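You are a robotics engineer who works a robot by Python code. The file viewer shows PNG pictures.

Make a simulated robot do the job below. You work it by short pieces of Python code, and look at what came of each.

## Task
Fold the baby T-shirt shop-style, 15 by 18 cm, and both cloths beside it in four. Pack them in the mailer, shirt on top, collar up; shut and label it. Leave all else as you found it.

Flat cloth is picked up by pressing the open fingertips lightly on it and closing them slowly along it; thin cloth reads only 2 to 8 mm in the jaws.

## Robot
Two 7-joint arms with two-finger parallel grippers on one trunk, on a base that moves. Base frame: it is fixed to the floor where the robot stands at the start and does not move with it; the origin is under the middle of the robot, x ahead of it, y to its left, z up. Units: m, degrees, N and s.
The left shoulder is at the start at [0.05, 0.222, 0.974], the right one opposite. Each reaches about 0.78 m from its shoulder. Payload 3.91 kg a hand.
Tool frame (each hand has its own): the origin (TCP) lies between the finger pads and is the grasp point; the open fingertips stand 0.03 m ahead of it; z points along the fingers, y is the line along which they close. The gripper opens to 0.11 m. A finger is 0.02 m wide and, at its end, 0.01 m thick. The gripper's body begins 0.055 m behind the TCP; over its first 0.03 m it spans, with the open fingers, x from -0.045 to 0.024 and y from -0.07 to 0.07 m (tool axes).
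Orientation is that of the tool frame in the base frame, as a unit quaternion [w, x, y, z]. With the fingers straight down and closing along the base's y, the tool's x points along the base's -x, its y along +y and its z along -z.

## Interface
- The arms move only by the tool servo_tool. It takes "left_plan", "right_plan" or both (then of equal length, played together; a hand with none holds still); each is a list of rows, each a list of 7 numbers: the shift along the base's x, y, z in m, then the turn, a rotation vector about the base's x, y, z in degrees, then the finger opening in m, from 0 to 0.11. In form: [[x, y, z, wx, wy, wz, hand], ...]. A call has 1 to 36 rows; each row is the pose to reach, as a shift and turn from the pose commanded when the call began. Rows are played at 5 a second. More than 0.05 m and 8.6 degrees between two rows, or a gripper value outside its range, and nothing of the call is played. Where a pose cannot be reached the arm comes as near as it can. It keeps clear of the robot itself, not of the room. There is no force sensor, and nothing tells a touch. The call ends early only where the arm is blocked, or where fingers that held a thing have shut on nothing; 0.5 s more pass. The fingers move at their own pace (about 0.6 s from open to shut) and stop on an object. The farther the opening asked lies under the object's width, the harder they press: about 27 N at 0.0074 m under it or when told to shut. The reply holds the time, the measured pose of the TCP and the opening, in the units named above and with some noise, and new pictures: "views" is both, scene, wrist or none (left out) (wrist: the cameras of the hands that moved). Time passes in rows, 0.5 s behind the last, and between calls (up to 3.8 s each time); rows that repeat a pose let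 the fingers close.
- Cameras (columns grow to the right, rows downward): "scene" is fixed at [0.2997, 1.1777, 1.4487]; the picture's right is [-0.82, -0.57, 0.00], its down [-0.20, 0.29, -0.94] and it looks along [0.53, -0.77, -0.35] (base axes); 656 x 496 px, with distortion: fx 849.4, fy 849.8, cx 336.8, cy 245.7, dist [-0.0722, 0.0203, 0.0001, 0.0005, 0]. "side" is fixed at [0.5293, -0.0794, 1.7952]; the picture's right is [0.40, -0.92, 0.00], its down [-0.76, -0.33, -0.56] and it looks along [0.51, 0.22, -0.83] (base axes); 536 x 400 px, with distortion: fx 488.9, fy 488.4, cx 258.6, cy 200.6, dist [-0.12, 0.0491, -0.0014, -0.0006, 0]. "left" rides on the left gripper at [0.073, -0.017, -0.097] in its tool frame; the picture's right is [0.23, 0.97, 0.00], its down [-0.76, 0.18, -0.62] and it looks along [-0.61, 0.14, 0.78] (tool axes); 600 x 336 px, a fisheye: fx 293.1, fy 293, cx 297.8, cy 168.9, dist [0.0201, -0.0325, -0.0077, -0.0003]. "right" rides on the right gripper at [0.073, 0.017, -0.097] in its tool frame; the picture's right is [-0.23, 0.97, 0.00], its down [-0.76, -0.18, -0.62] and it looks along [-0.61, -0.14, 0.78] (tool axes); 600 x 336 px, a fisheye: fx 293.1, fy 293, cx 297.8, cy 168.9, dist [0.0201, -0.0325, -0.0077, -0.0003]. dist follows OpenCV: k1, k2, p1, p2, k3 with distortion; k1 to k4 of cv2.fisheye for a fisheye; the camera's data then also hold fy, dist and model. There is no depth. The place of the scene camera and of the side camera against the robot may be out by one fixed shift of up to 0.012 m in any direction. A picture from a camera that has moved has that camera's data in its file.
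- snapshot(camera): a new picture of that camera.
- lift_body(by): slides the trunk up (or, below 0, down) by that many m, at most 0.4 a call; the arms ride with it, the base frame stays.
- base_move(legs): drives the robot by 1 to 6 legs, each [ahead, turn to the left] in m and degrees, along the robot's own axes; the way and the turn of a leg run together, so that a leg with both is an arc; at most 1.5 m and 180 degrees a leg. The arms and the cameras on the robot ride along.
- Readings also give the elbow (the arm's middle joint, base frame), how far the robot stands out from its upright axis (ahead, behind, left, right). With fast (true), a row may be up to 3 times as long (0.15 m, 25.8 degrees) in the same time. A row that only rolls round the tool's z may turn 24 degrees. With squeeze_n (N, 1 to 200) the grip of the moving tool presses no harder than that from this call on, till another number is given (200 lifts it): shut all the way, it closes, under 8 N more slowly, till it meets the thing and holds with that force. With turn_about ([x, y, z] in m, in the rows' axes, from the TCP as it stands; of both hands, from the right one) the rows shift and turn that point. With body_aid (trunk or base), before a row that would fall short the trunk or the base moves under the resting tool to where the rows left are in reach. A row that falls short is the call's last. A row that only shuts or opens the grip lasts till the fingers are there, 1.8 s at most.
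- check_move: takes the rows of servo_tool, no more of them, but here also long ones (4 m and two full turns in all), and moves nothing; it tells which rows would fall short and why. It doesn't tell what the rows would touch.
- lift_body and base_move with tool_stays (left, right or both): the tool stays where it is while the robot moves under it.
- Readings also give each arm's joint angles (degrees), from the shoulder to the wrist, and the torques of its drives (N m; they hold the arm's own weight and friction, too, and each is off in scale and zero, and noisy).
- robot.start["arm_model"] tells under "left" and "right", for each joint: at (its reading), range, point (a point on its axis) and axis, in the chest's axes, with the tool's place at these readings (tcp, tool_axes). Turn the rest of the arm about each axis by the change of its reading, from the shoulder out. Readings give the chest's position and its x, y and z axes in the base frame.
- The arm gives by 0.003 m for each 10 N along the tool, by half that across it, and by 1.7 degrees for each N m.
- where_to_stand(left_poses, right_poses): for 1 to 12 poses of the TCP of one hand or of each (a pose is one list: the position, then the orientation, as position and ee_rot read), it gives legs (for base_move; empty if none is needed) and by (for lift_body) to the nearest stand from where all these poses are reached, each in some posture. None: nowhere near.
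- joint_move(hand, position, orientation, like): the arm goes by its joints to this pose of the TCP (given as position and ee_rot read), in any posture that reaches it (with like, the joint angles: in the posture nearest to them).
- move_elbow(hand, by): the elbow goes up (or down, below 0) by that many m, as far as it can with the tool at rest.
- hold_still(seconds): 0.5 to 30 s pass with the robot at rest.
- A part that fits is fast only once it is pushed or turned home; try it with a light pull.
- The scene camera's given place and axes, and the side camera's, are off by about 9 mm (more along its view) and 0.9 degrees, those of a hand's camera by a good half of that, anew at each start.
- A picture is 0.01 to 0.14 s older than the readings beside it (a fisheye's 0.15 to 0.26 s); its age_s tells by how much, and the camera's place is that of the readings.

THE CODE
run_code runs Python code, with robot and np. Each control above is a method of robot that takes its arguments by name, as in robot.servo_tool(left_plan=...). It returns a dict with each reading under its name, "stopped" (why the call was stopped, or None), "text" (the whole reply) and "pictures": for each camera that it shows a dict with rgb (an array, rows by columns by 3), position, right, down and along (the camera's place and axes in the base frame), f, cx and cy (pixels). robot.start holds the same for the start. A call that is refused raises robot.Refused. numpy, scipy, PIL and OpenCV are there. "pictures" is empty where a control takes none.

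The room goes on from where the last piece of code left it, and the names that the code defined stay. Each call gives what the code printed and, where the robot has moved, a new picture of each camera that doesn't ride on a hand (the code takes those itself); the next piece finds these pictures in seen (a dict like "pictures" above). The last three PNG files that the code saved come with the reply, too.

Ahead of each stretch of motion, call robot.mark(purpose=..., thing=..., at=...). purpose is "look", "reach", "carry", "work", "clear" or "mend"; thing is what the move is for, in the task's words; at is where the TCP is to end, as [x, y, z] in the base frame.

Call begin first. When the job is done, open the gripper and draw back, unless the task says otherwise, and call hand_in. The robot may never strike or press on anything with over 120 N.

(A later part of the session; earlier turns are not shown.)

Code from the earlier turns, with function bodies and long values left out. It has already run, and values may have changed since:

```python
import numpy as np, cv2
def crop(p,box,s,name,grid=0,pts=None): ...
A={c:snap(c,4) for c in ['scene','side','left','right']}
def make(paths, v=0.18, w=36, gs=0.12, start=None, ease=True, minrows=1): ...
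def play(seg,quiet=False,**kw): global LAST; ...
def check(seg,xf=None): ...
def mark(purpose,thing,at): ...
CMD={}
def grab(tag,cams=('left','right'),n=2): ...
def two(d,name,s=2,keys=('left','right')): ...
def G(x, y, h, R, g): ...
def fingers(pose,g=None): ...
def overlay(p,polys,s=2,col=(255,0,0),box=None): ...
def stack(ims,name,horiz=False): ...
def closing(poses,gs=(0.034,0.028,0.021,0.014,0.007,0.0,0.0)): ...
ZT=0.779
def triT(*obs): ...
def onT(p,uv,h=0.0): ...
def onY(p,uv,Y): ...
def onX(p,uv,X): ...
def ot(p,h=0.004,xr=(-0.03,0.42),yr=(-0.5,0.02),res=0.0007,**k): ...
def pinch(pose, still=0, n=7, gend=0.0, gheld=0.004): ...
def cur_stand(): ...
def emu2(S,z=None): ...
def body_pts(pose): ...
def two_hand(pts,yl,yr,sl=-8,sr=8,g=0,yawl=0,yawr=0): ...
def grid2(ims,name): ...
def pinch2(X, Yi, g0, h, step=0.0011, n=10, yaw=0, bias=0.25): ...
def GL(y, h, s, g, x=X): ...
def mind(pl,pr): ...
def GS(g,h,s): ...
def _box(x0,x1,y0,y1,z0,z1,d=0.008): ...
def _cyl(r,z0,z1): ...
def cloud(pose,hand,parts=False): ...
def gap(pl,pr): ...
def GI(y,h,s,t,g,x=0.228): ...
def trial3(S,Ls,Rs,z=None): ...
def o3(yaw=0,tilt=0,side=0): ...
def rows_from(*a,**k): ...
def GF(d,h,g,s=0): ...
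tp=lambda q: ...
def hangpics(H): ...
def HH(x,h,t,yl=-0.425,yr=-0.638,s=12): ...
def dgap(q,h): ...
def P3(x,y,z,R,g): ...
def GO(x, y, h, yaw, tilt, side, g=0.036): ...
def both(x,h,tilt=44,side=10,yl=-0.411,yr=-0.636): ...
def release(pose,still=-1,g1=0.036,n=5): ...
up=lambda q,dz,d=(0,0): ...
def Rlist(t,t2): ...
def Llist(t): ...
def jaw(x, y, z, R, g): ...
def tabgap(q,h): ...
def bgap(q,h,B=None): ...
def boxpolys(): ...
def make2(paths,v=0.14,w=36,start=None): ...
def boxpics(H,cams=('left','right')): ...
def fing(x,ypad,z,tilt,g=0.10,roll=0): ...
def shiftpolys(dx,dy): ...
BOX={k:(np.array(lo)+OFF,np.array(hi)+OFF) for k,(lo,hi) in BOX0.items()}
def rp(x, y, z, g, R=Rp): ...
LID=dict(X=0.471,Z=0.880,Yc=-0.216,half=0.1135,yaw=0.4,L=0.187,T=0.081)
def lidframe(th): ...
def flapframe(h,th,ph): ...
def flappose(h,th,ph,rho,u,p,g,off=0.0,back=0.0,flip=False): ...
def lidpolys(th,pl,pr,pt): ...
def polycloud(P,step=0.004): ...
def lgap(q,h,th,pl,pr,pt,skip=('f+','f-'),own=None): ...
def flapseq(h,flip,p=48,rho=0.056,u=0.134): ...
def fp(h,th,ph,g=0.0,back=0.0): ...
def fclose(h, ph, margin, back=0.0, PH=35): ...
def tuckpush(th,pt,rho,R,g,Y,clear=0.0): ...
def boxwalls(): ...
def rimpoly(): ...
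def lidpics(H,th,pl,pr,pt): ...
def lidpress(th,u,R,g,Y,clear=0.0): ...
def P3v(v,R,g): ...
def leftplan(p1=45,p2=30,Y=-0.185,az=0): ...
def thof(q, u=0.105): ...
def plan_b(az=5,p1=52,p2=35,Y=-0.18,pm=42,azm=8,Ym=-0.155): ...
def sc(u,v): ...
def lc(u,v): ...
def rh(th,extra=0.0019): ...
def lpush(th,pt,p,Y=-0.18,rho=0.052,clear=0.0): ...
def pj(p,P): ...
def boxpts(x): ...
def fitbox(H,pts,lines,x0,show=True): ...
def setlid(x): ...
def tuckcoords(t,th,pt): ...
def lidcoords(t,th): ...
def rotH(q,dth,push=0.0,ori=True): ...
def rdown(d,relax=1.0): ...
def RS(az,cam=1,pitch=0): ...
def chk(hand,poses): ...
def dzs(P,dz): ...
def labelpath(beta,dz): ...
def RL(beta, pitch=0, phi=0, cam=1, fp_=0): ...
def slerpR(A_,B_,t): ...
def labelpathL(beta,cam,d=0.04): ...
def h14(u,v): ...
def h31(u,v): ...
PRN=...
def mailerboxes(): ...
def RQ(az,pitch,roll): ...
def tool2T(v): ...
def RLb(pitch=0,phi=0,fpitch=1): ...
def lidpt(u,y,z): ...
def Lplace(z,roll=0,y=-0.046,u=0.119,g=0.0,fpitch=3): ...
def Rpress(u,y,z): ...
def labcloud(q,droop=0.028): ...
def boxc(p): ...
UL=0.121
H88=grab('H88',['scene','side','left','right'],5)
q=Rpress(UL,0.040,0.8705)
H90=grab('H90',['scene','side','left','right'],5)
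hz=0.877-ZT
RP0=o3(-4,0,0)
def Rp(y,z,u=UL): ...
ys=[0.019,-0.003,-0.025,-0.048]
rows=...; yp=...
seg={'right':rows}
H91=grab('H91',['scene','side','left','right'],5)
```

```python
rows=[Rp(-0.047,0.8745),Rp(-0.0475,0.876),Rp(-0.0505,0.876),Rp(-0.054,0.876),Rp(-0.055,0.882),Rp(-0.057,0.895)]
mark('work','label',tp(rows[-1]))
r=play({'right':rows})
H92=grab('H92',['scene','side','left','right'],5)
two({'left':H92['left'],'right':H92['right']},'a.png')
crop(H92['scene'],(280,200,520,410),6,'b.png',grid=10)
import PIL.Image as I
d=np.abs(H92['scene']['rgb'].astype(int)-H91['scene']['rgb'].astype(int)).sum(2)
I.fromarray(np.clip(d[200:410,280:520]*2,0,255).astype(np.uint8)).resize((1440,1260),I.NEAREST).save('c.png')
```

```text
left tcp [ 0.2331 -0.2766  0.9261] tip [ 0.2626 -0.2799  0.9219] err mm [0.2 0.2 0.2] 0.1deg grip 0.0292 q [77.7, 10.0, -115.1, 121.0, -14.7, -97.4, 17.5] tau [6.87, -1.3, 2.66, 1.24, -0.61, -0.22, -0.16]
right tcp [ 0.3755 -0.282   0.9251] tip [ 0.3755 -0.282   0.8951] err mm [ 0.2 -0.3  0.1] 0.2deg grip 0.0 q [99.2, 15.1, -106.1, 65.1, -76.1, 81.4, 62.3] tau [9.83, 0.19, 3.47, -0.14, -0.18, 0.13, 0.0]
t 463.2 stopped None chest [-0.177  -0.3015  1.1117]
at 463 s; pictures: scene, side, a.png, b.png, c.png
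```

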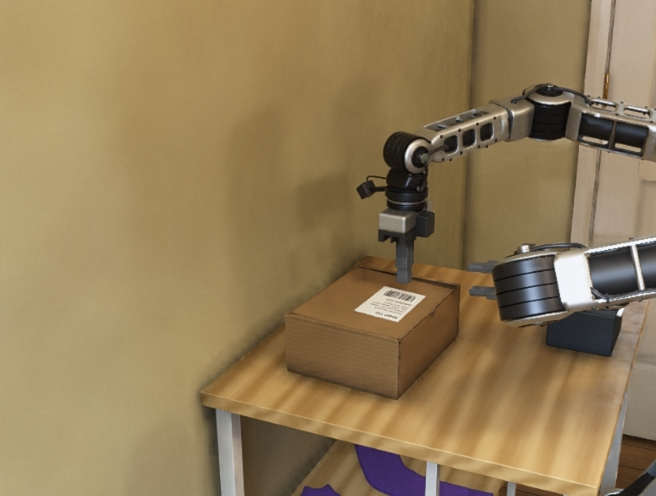

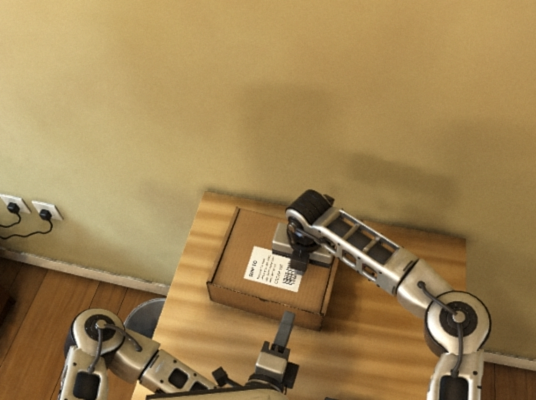

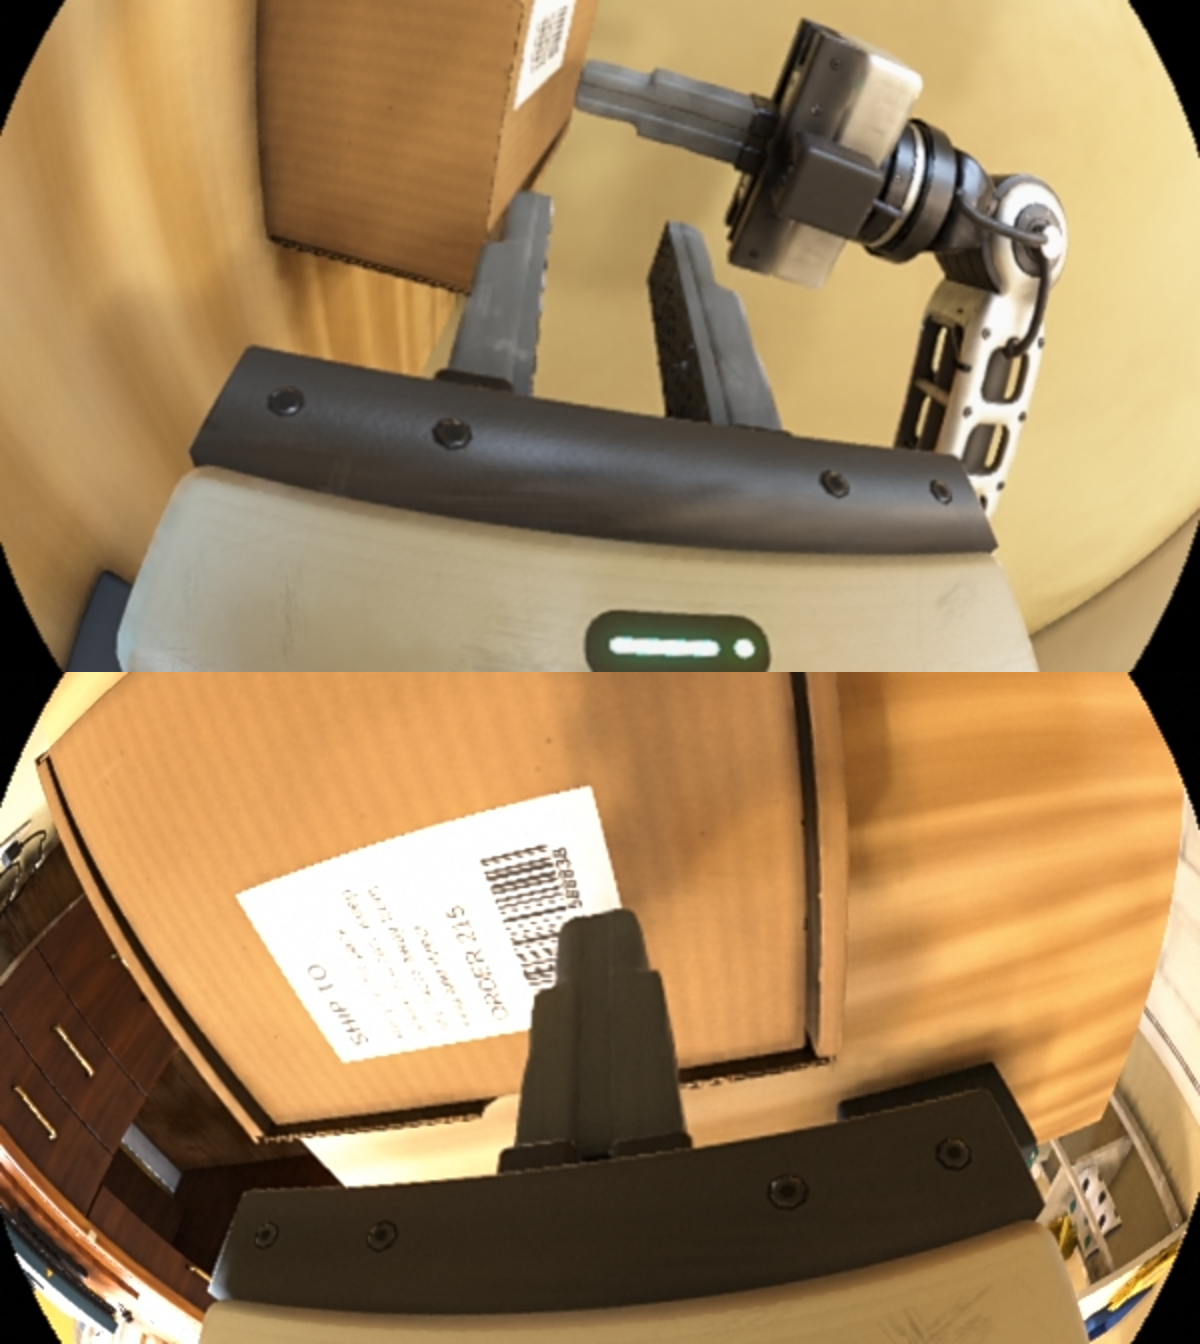

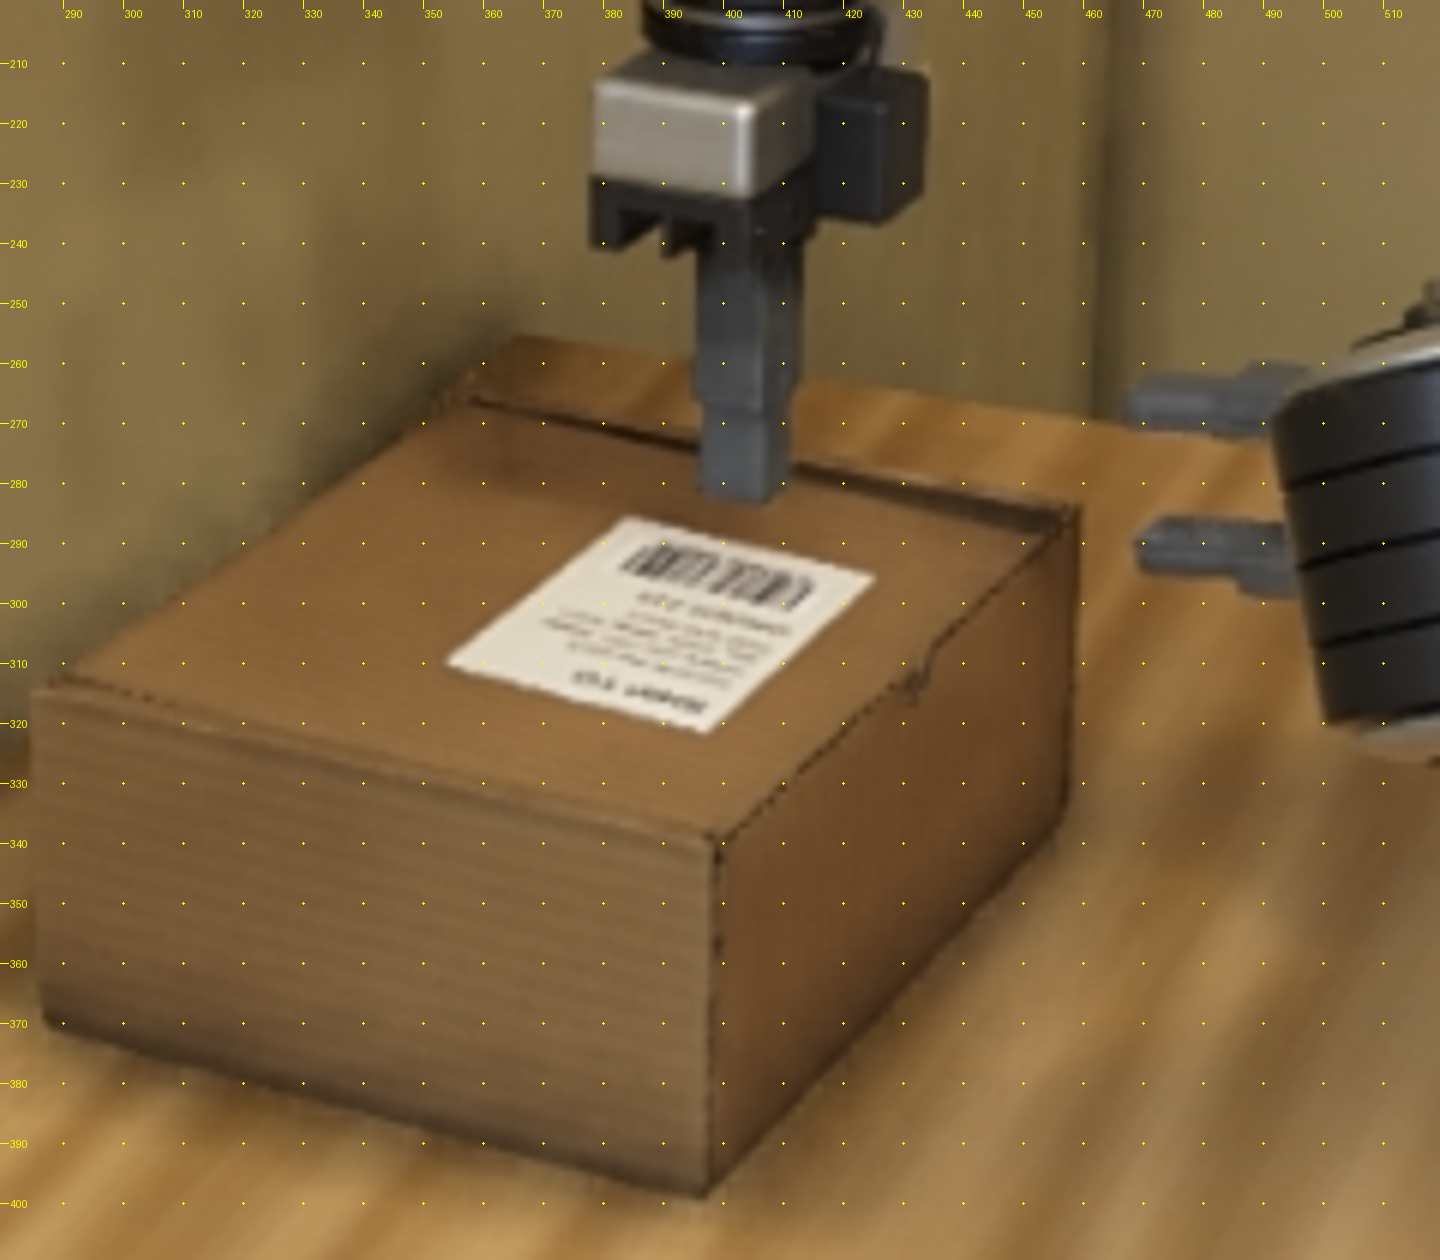

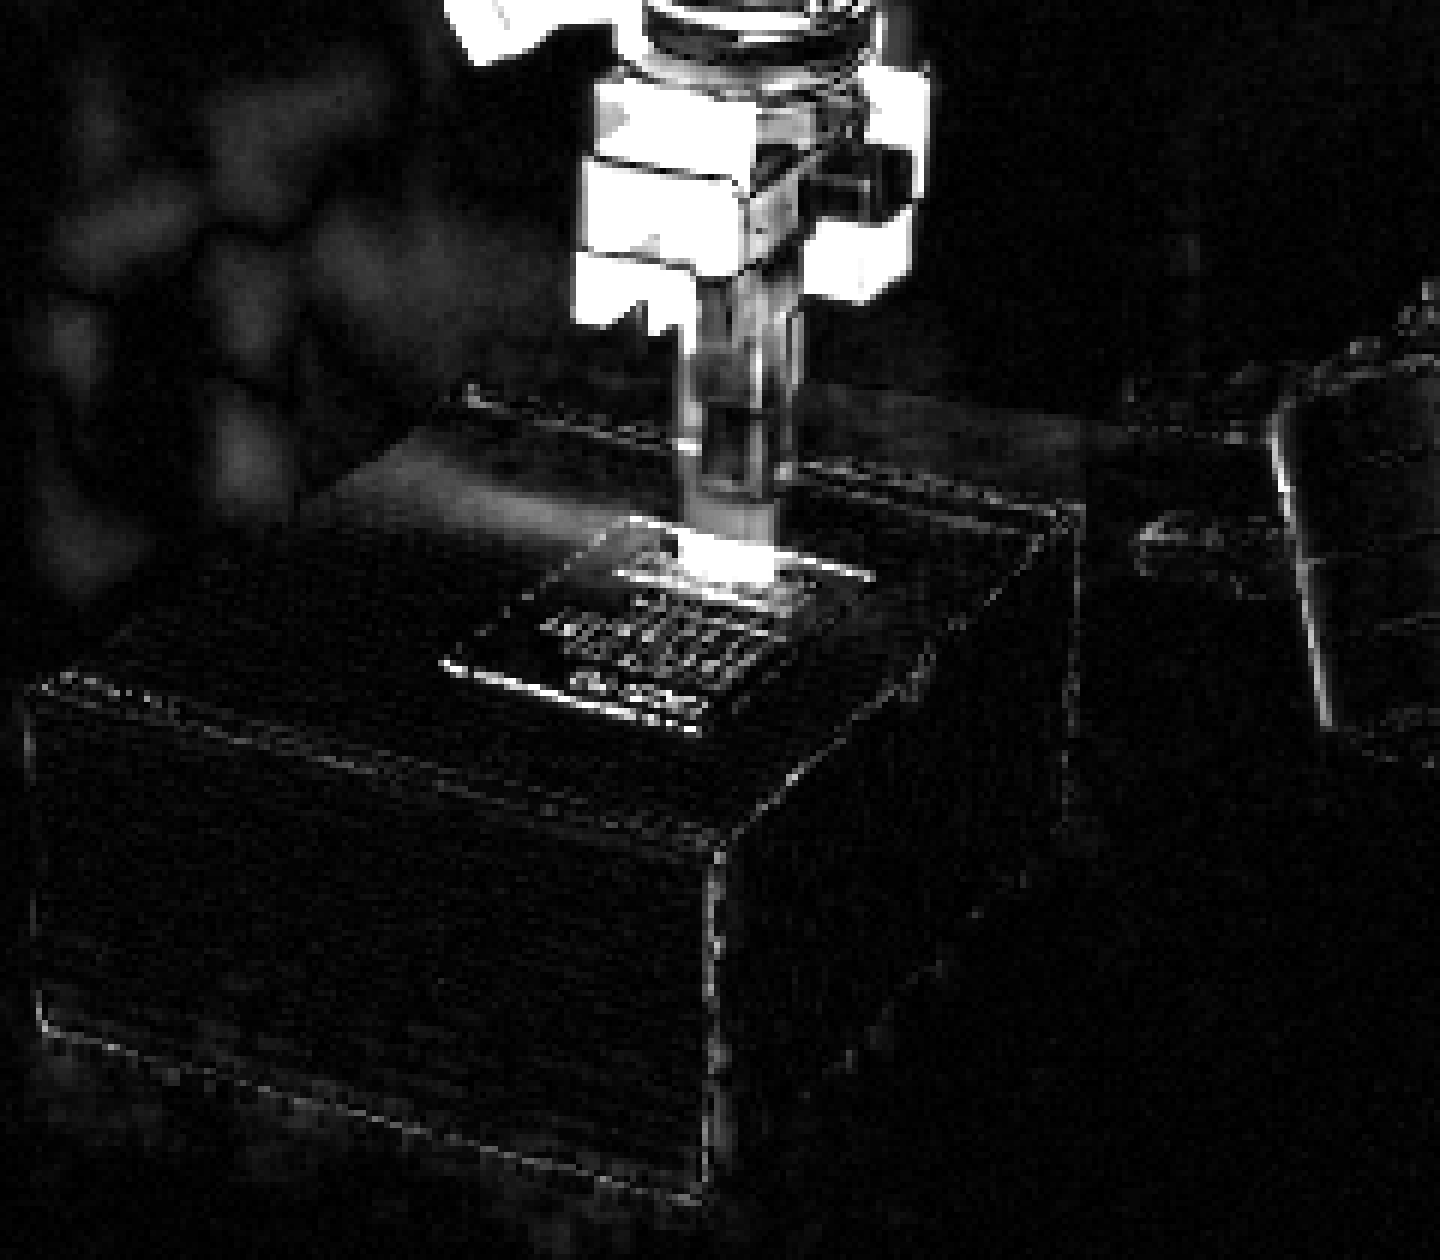

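```python
for Hh,lab,wall in ((H91,(313.5,64.5),(436,208)),(H92,(296,57.3),(416,194))):
    a=boxc(onT(Hh['right'],lab,0.877-ZT)); b=boxc(onT(Hh['right'],wall,0.881-ZT)); print(a,b,(a-b)[:2])
import PIL.Image as I
def side_by(a,b,name,s=1.5):
    im=np.hstack([a,b]); I.fromarray(im.astype(np.uint8)).resize((int(im.shape[1]*s),int(im.shape[0]*s)),I.BICUBIC).save(name)
side_by(A['scene']['rgb'],H92['scene']['rgb'],'a.png',1.4)
side_by(A['side']['rgb'],H92['side']['rgb'],'b.png',1.7)
print(BOX)
```

```text
[ 0.0839 -0.0604  0.877 ] [ 0.1893 -0.1223  0.881 ] [-0.1054  0.0619]
[ 0.0843 -0.0623  0.877 ] [ 0.1921 -0.1239  0.881 ] [-0.1078  0.0616]
{'L': (array([ 0.275, -0.099,  0.78 ]), array([ 0.468, -0.09 ,  0.878])), 'R': (array([ 0.275, -0.338,  0.78 ]), array([ 0.468, -0.329,  0.878])), 'F': (array([ 0.274, -0.338,  0.78 ]), array([ 0.279, -0.09 ,  0.878])), 'B': (array([ 0.463, -0.338,  0.78 ]), array([ 0.47, -0.09,  1.17])), 'flaps': (array([ 0.462, -0.42 ,  0.88 ]), array([ 0.472, -0.012,  1.07 ])), 'floor': (array([ 0.275, -0.34 ,  0.78 ]), array([ 0.468, -0.092,  0.784]))}
at 463 s; pictures: a.png, b.png
```

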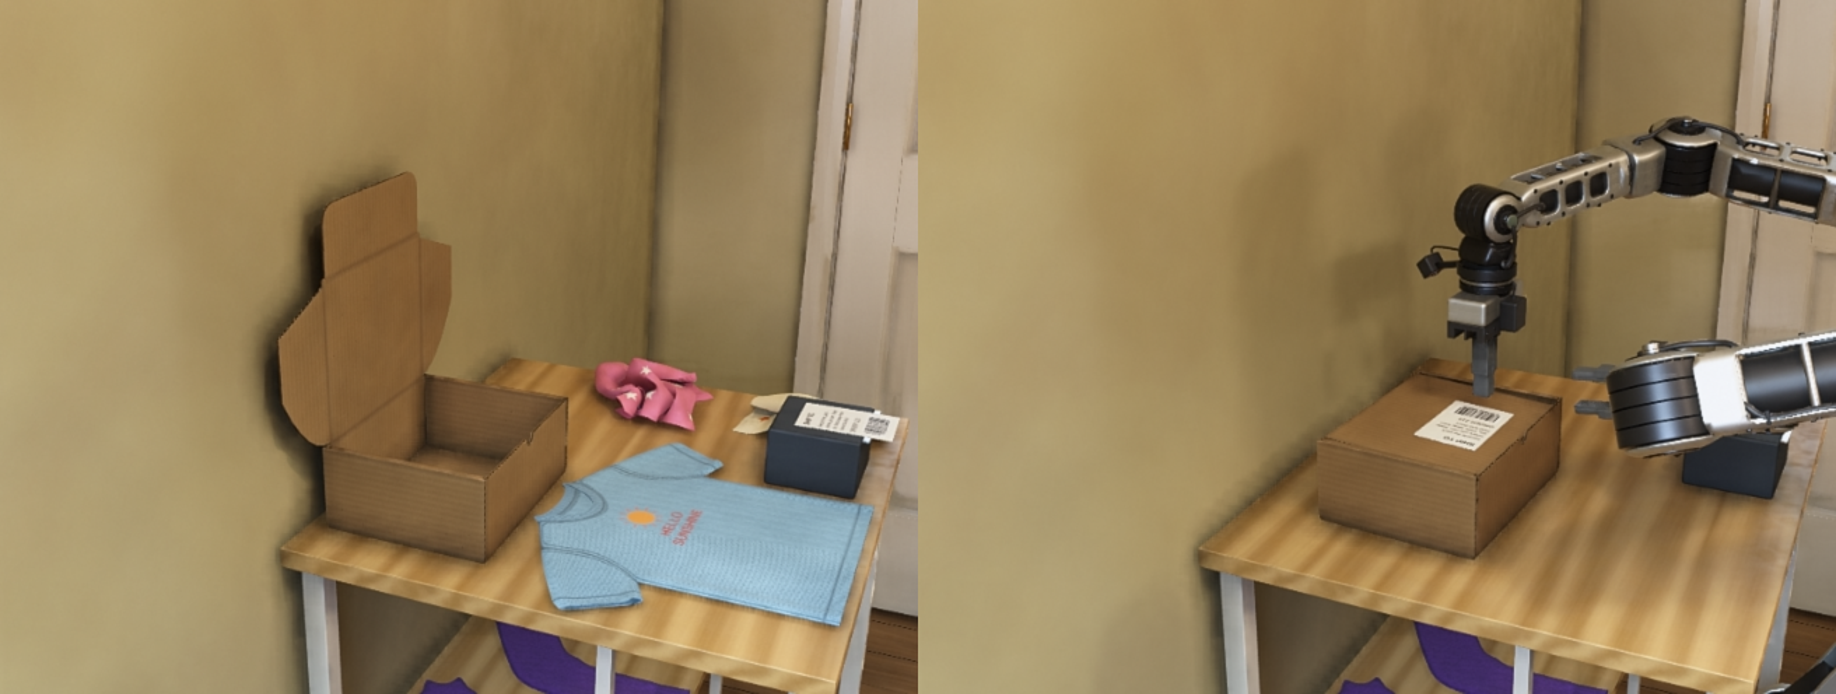

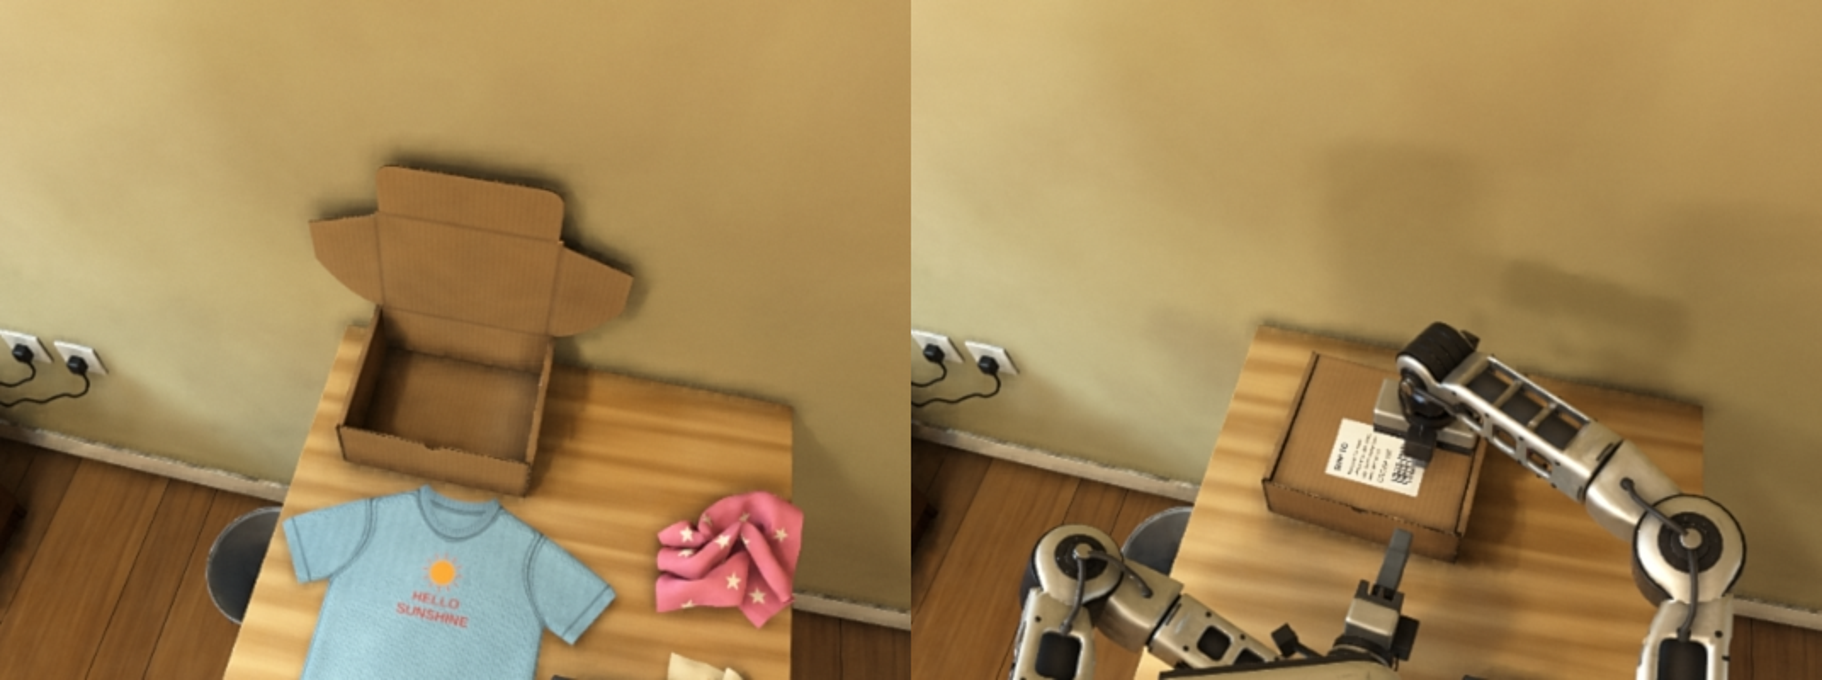

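```python
o={k:triT((A['scene'],a),(A['side'],b))[0] for k,(a,b) in dict(FL=((485/1.4,478/1.4),(337/1.7,426/1.7)),FR=((567/1.4,398/1.4),(533/1.7,464/1.7)),BL=((324/1.4,447/1.4),(378/1.7,305/1.7))).items()}
print(o)
c0=(o['FR']+o['BL'])/2; print('start centre',c0,'yaw',np.degrees(np.arctan2(-(o['FL']-o['FR'])[0],(o['FL']-o['FR'])[1])))
LID['Yc']-=0.0015
c1_=lidpt(0.096,0,0.881); print('now',c1_,'shift',c0-c1_,np.linalg.norm((c0-c1_)[:2]))
```

```text
{'FL': array([ 0.3842, -0.0637,  0.879 ]), 'FR': array([ 0.3858, -0.3125,  0.8752]), 'BL': array([ 0.5801, -0.0638,  0.8775])}
start centre [ 0.4829 -0.1881  0.8763] yaw 0.3684565253377
now [ 0.4044 -0.2282  0.881 ] shift [ 0.0786  0.0401 -0.0047] 0.08819208731365744
at 463 s; pictures: none, as the robot has not moved
```

```python
pc=lidpt(0.1945,-0.039,0.855)
Lp=[P3(0.278,-0.273,0.882,RQ(-4,8,90),0.026),P3v(pc+[-0.008,-0.002,0.001],RQ(-3,8,90),0.024)]
Rr=[P3(0.360,-0.32,0.95,o3(0,6,3),0.03),P3(0.31,-0.44,1.0,o3(12,16,0),0.08)]
s1=make({'left':Lp,'right':Rr},v=0.14,w=30)
Lq=[P3v(pc+[0.060,0.0235,0],RQ(2,8,90),0.024)]
s2=make({'left':Lq},v=0.05,w=20,start={'left':Lp[-1]})
seg={'left':s1['left']+s2['left'],'right':s1['right']+[s1['right'][-1]]*len(s2['left'])}
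print(len(seg['left']),check(seg)['text'])
MB=mailerboxes()
for a,b in zip(seg['left'],seg['right']): print(np.round(tp(a),3),np.round(tp(b),3),gap(a,b)[0],tabgap(a,'left'),bgap(a,'left',PRN)[0],bgap(a,'left',MB)[:2],bgap(b,'right',MB)[0])
```

```text
18 every row is in reach
[ 0.266 -0.279  0.913] [ 0.373 -0.288  0.907] 0.0787 0.0895 0.0761 (0.0379, 'f-') 0.0243
[ 0.272 -0.276  0.896] [ 0.367 -0.302  0.93 ] 0.0836 0.0726 0.0692 (0.03, 'f-') 0.0461
[ 0.277 -0.273  0.883] [ 0.361 -0.317  0.948] 0.0833 0.0602 0.0663 (0.0248, 'f-') 0.0631
[ 0.282 -0.271  0.876] [ 0.354 -0.335  0.961] 0.0898 0.0525 0.0666 (0.018, 'f+') 0.0762
[ 0.286 -0.269  0.869] [ 0.345 -0.355  0.974] 0.1032 0.0456 0.0679 (0.0132, 'f+') 0.0903
[ 0.289 -0.267  0.863] [ 0.336 -0.377  0.984] 0.1185 0.0398 0.0688 (0.009, 'f+') 0.1008
[ 0.292 -0.265  0.859] [ 0.326 -0.401  0.993] 0.1352 0.0355 0.0687 (0.0059, 'f+') 0.109
[ 0.294 -0.263  0.856] [ 0.316 -0.427  0.999] 0.1472 0.0332 0.0694 (0.0036, 'f+') 0.1162
[ 0.295 -0.262  0.856] [ 0.31 -0.44  1.  ] 0.1525 0.0329 0.07 (0.0028, 'f+') 0.1202
[ 0.3   -0.26   0.856] [ 0.31 -0.44  1.  ] 0.1514 0.0328 0.0705 (0.0, 'f+') 0.1202
[ 0.308 -0.257  0.856] [ 0.31 -0.44  1.  ] 0.1495 0.0327 0.0715 (0.0, 'f+') 0.1202
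[ 0.317 -0.254  0.856] [ 0.31 -0.44  1.  ] 0.1482 0.0326 0.0725 (0.0, 'f+') 0.1202
[ 0.325 -0.251  0.856] [ 0.31 -0.44  1.  ] 0.1474 0.0324 0.0736 (0.0, 'f+') 0.1202
[ 0.334 -0.248  0.855] [ 0.31 -0.44  1.  ] 0.1469 0.0323 0.0746 (0.0, 'f+') 0.1202
[ 0.342 -0.244  0.855] [ 0.31 -0.44  1.  ] 0.1466 0.0322 0.0759 (0.0, 'f+') 0.1202
[ 0.351 -0.241  0.855] [ 0.31 -0.44  1.  ] 0.1469 0.0321 0.077 (0.0, 'f+') 0.1202
[ 0.359 -0.238  0.855] [ 0.31 -0.44  1.  ] 0.1476 0.0319 0.078 (0.0, 'f+') 0.1202
[ 0.363 -0.236  0.855] [ 0.31 -0.44  1.  ] 0.148 0.0319 0.0784 (0.0, 'f+') 0.1202
at 463 s; pictures: scene, side
```

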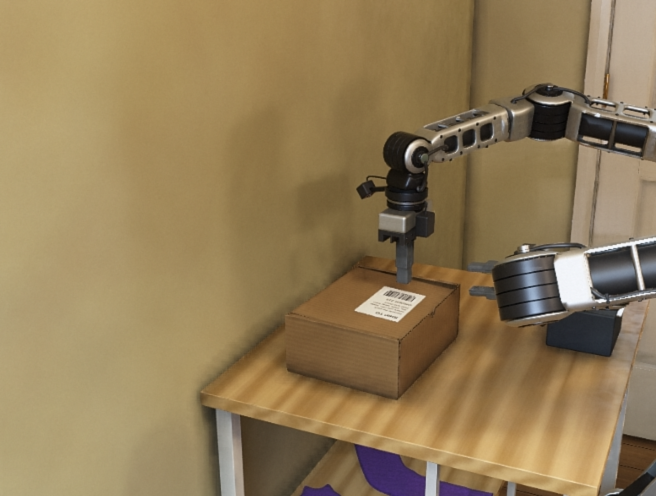

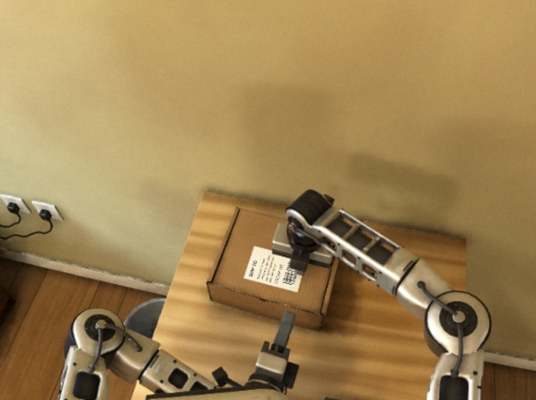

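```python
mark('clear','label',tp(Rr[-1]))
mark('carry','mailer',tp(Lq[-1]))
r=play(seg)
H93=grab('H93',['scene','side','left','right'],5)
crop(H93['scene'],(230,220,470,420),6,'a.png',grid=10)
crop(H93['side'],(185,170,345,320),8,'b.png',grid=10)
```

```text
left tcp [ 0.3335 -0.2371  0.8592] tip [ 0.3632 -0.2361  0.8552] err mm [-0.1  0.3  0. ] 0.3deg grip 0.0235 q [73.1, 9.6, -116.1, 95.7, -16.2, -83.2, 25.1] tau [8.69, -1.78, 2.62, 0.08, -0.51, -0.35, -0.14]
right tcp [ 0.3015 -0.4413  1.029 ] tip [ 0.3096 -0.4396  1.0002] err mm [-0.4  0.4  0.2] 0.2deg grip 0.0801 q [118.5, 55.2, -104.8, 113.2, -85.2, 82.7, 55.5] tau [5.7, -0.7, 3.42, -0.78, -0.47, -0.05, -0.02]
t 467.2 stopped None chest [-0.1771 -0.3015  1.111 ]
at 467 s; pictures: scene, side, a.png, b.png
```

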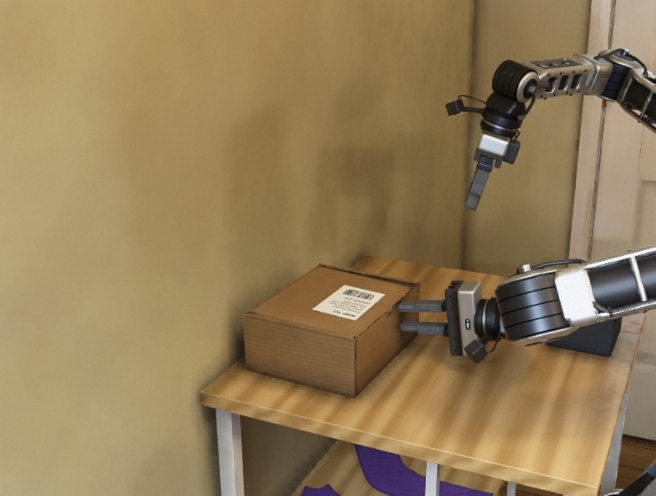

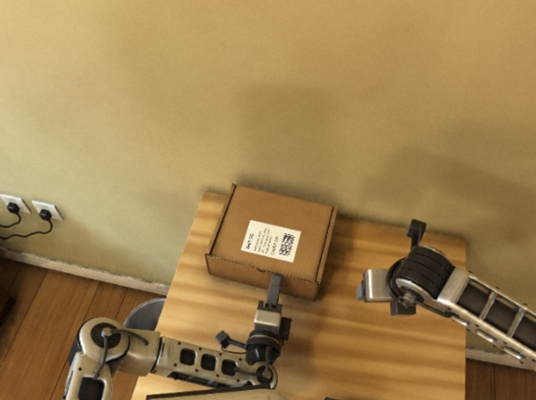

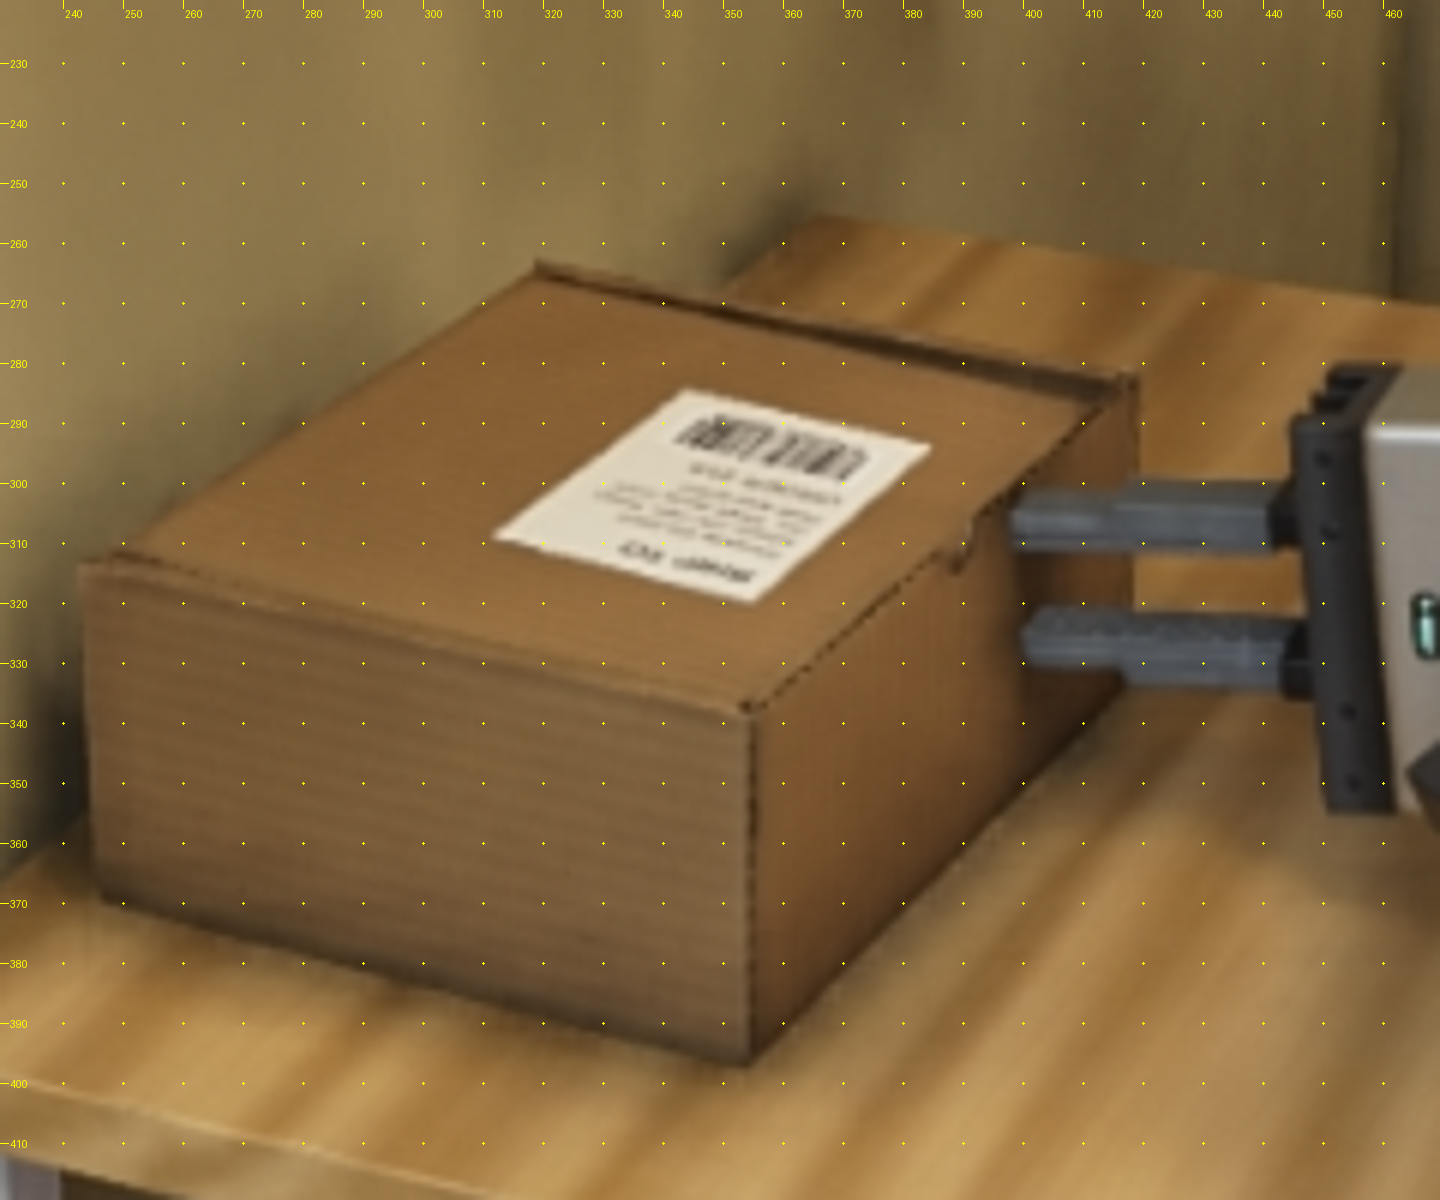

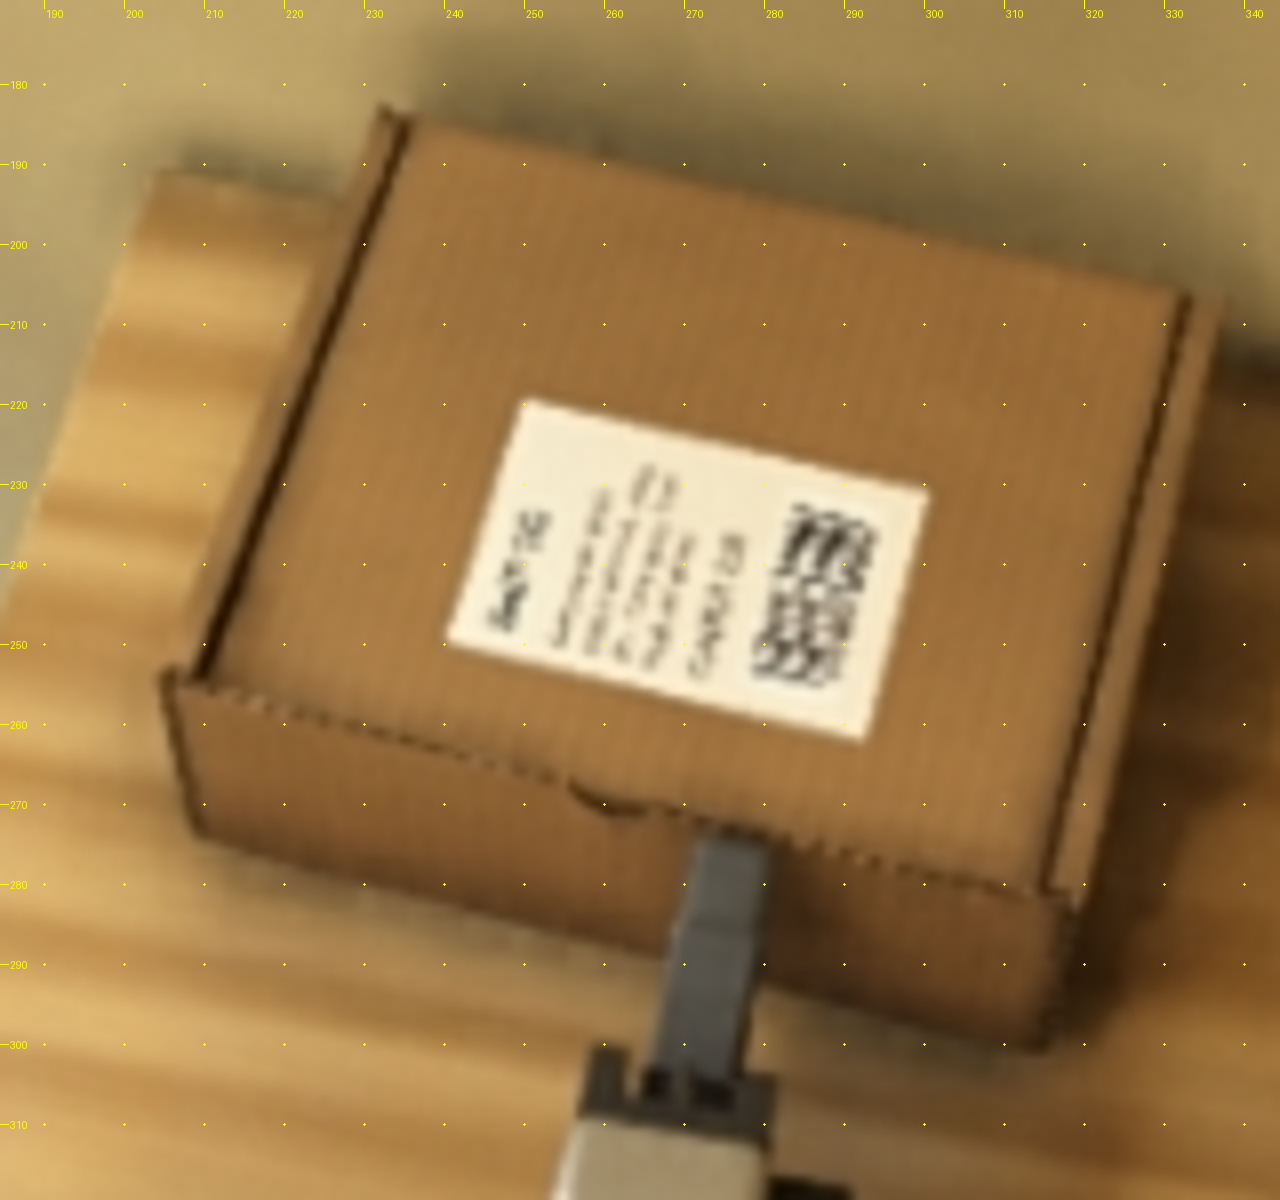

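```python
Lp=[P3(0.325,-0.234,0.868,RQ(0,10,90),0.035),P3(0.245,-0.225,0.935,RQ(-18,24,85),0.08)]
seg=make({'left':Lp},v=0.13,w=30)
t=check(seg)['text']; print(len(seg['left']),t)
print(min(gap(a,CMD['right'])[0] for a in seg['left']),min(tabgap(a,'left') for a in seg['left']),min(bgap(a,'left',PRN)[0] for a in seg['left']))
if t.startswith('every'):
    mark('clear','mailer',tp(Lp[-1]))
    r=play(seg)
H94=grab('H94',['scene','side','left','right'],4)
two({'left':H94['left'],'right':H94['right']},'a.png')
o2_={k:triT((H94['scene'],a),(H94['side'],b))[0] for k,(a,b) in dict(FR=((419.3,282.3),(318.7,282.5)),BL=((242.5,313),(232,182.8))).items()}
cc=(o2_['FR']+o2_['BL'])/2; print('centre',cc,'off start',np.linalg.norm((cc-c0)[:2]))
```

```text
7 every row is in reach
0.1478 0.036 0.0825
left tcp [ 0.2187 -0.2167  0.9472] tip [ 0.2447 -0.2252  0.935 ] err mm [-0.2 -0.2 -0. ] 0.1deg grip 0.0802 q [90.5, 32.0, -112.4, 136.3, 4.8, -72.7, 14.6] tau [7.02, -0.62, 2.73, 0.76, -0.52, -0.04, -0.09]
right tcp [ 0.3015 -0.4414  1.0289] tip [ 0.3096 -0.4397  1.0001] err mm [-0.4  0.3  0.1] 0.2deg grip 0.0801 q [118.5, 55.2, -104.9, 113.2, -85.2, 82.6, 55.6] tau [5.88, -0.79, 3.69, -0.51, -0.51, -0.07, -0.04]
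t 469.2 stopped None chest [-0.177  -0.3015  1.1117]
centre [ 0.4698 -0.2077  0.878 ] off start 0.023491700662148764
at 469 s; pictures: scene, side, a.png
```

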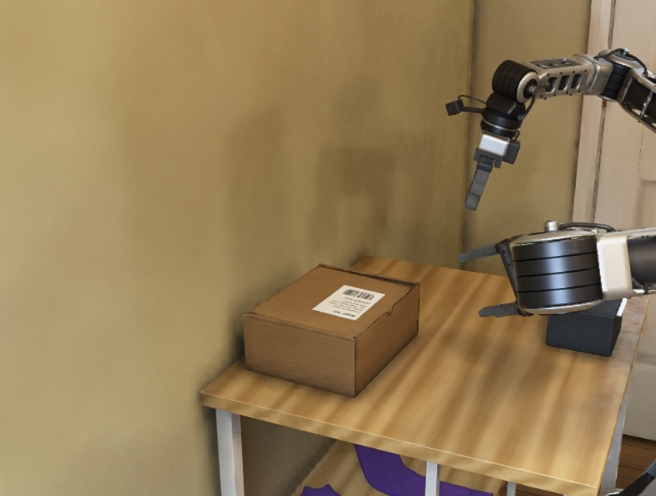

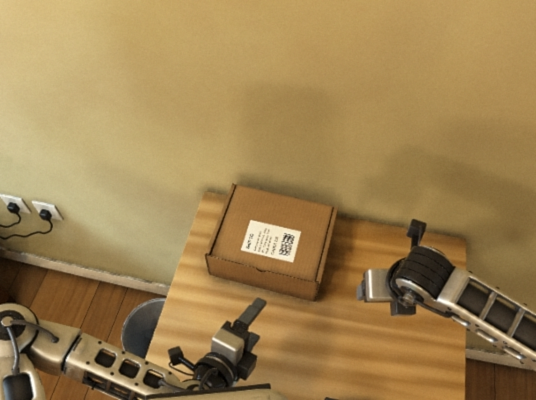

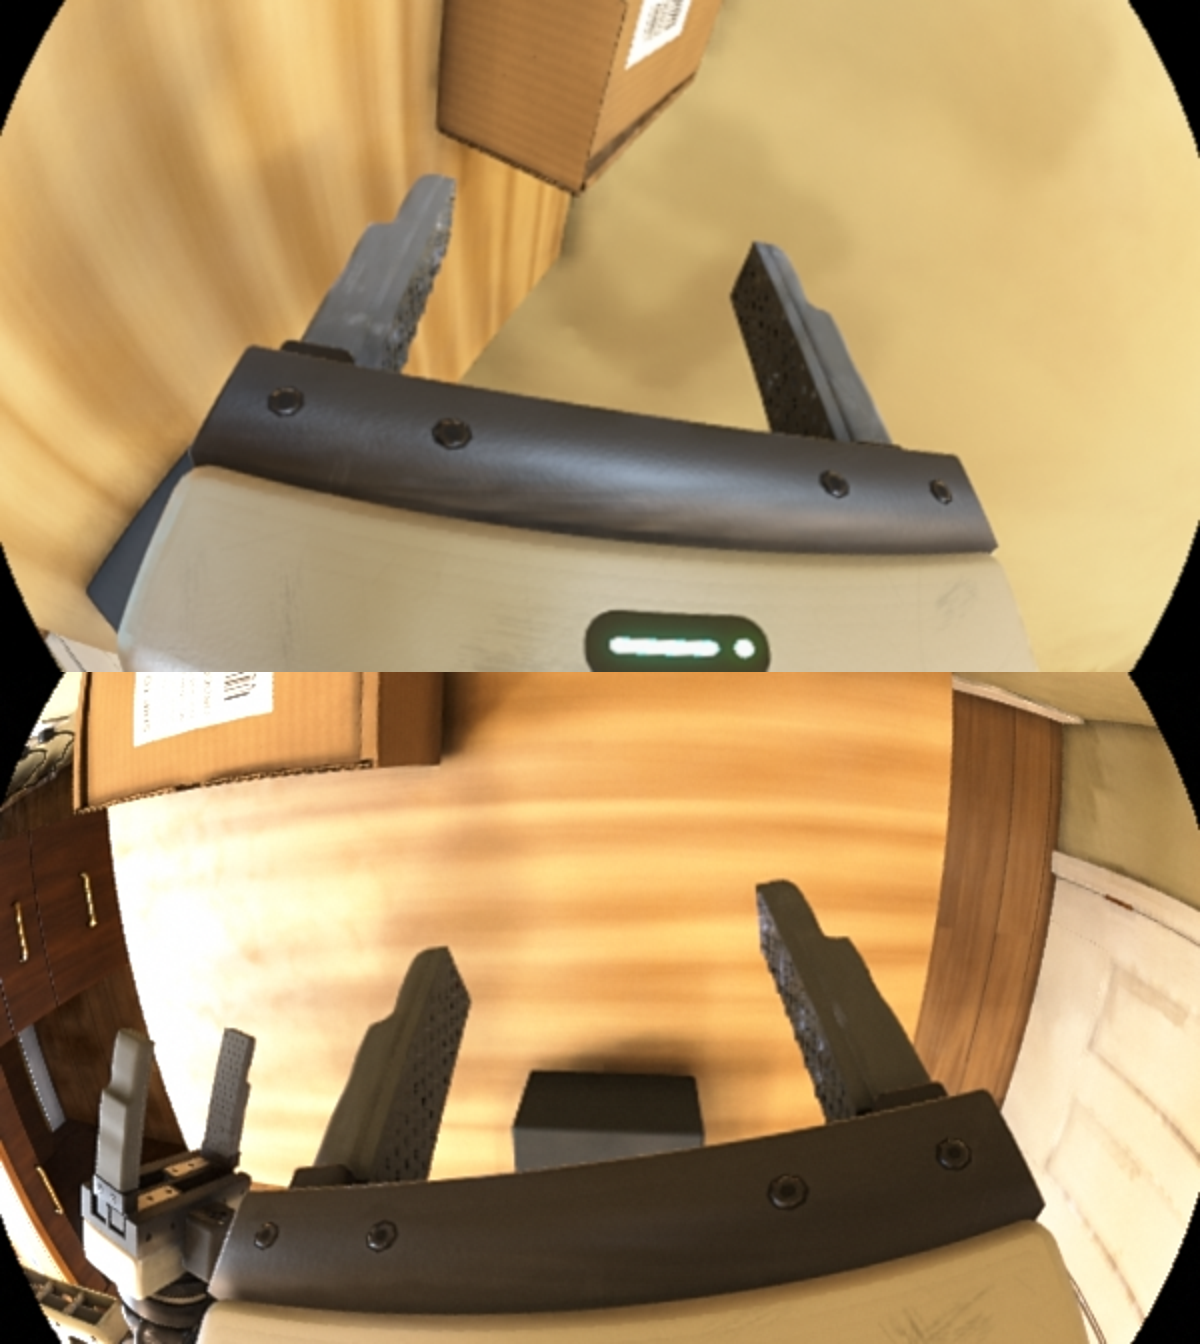

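Request:
hand_in()

```text
Handed in.
```

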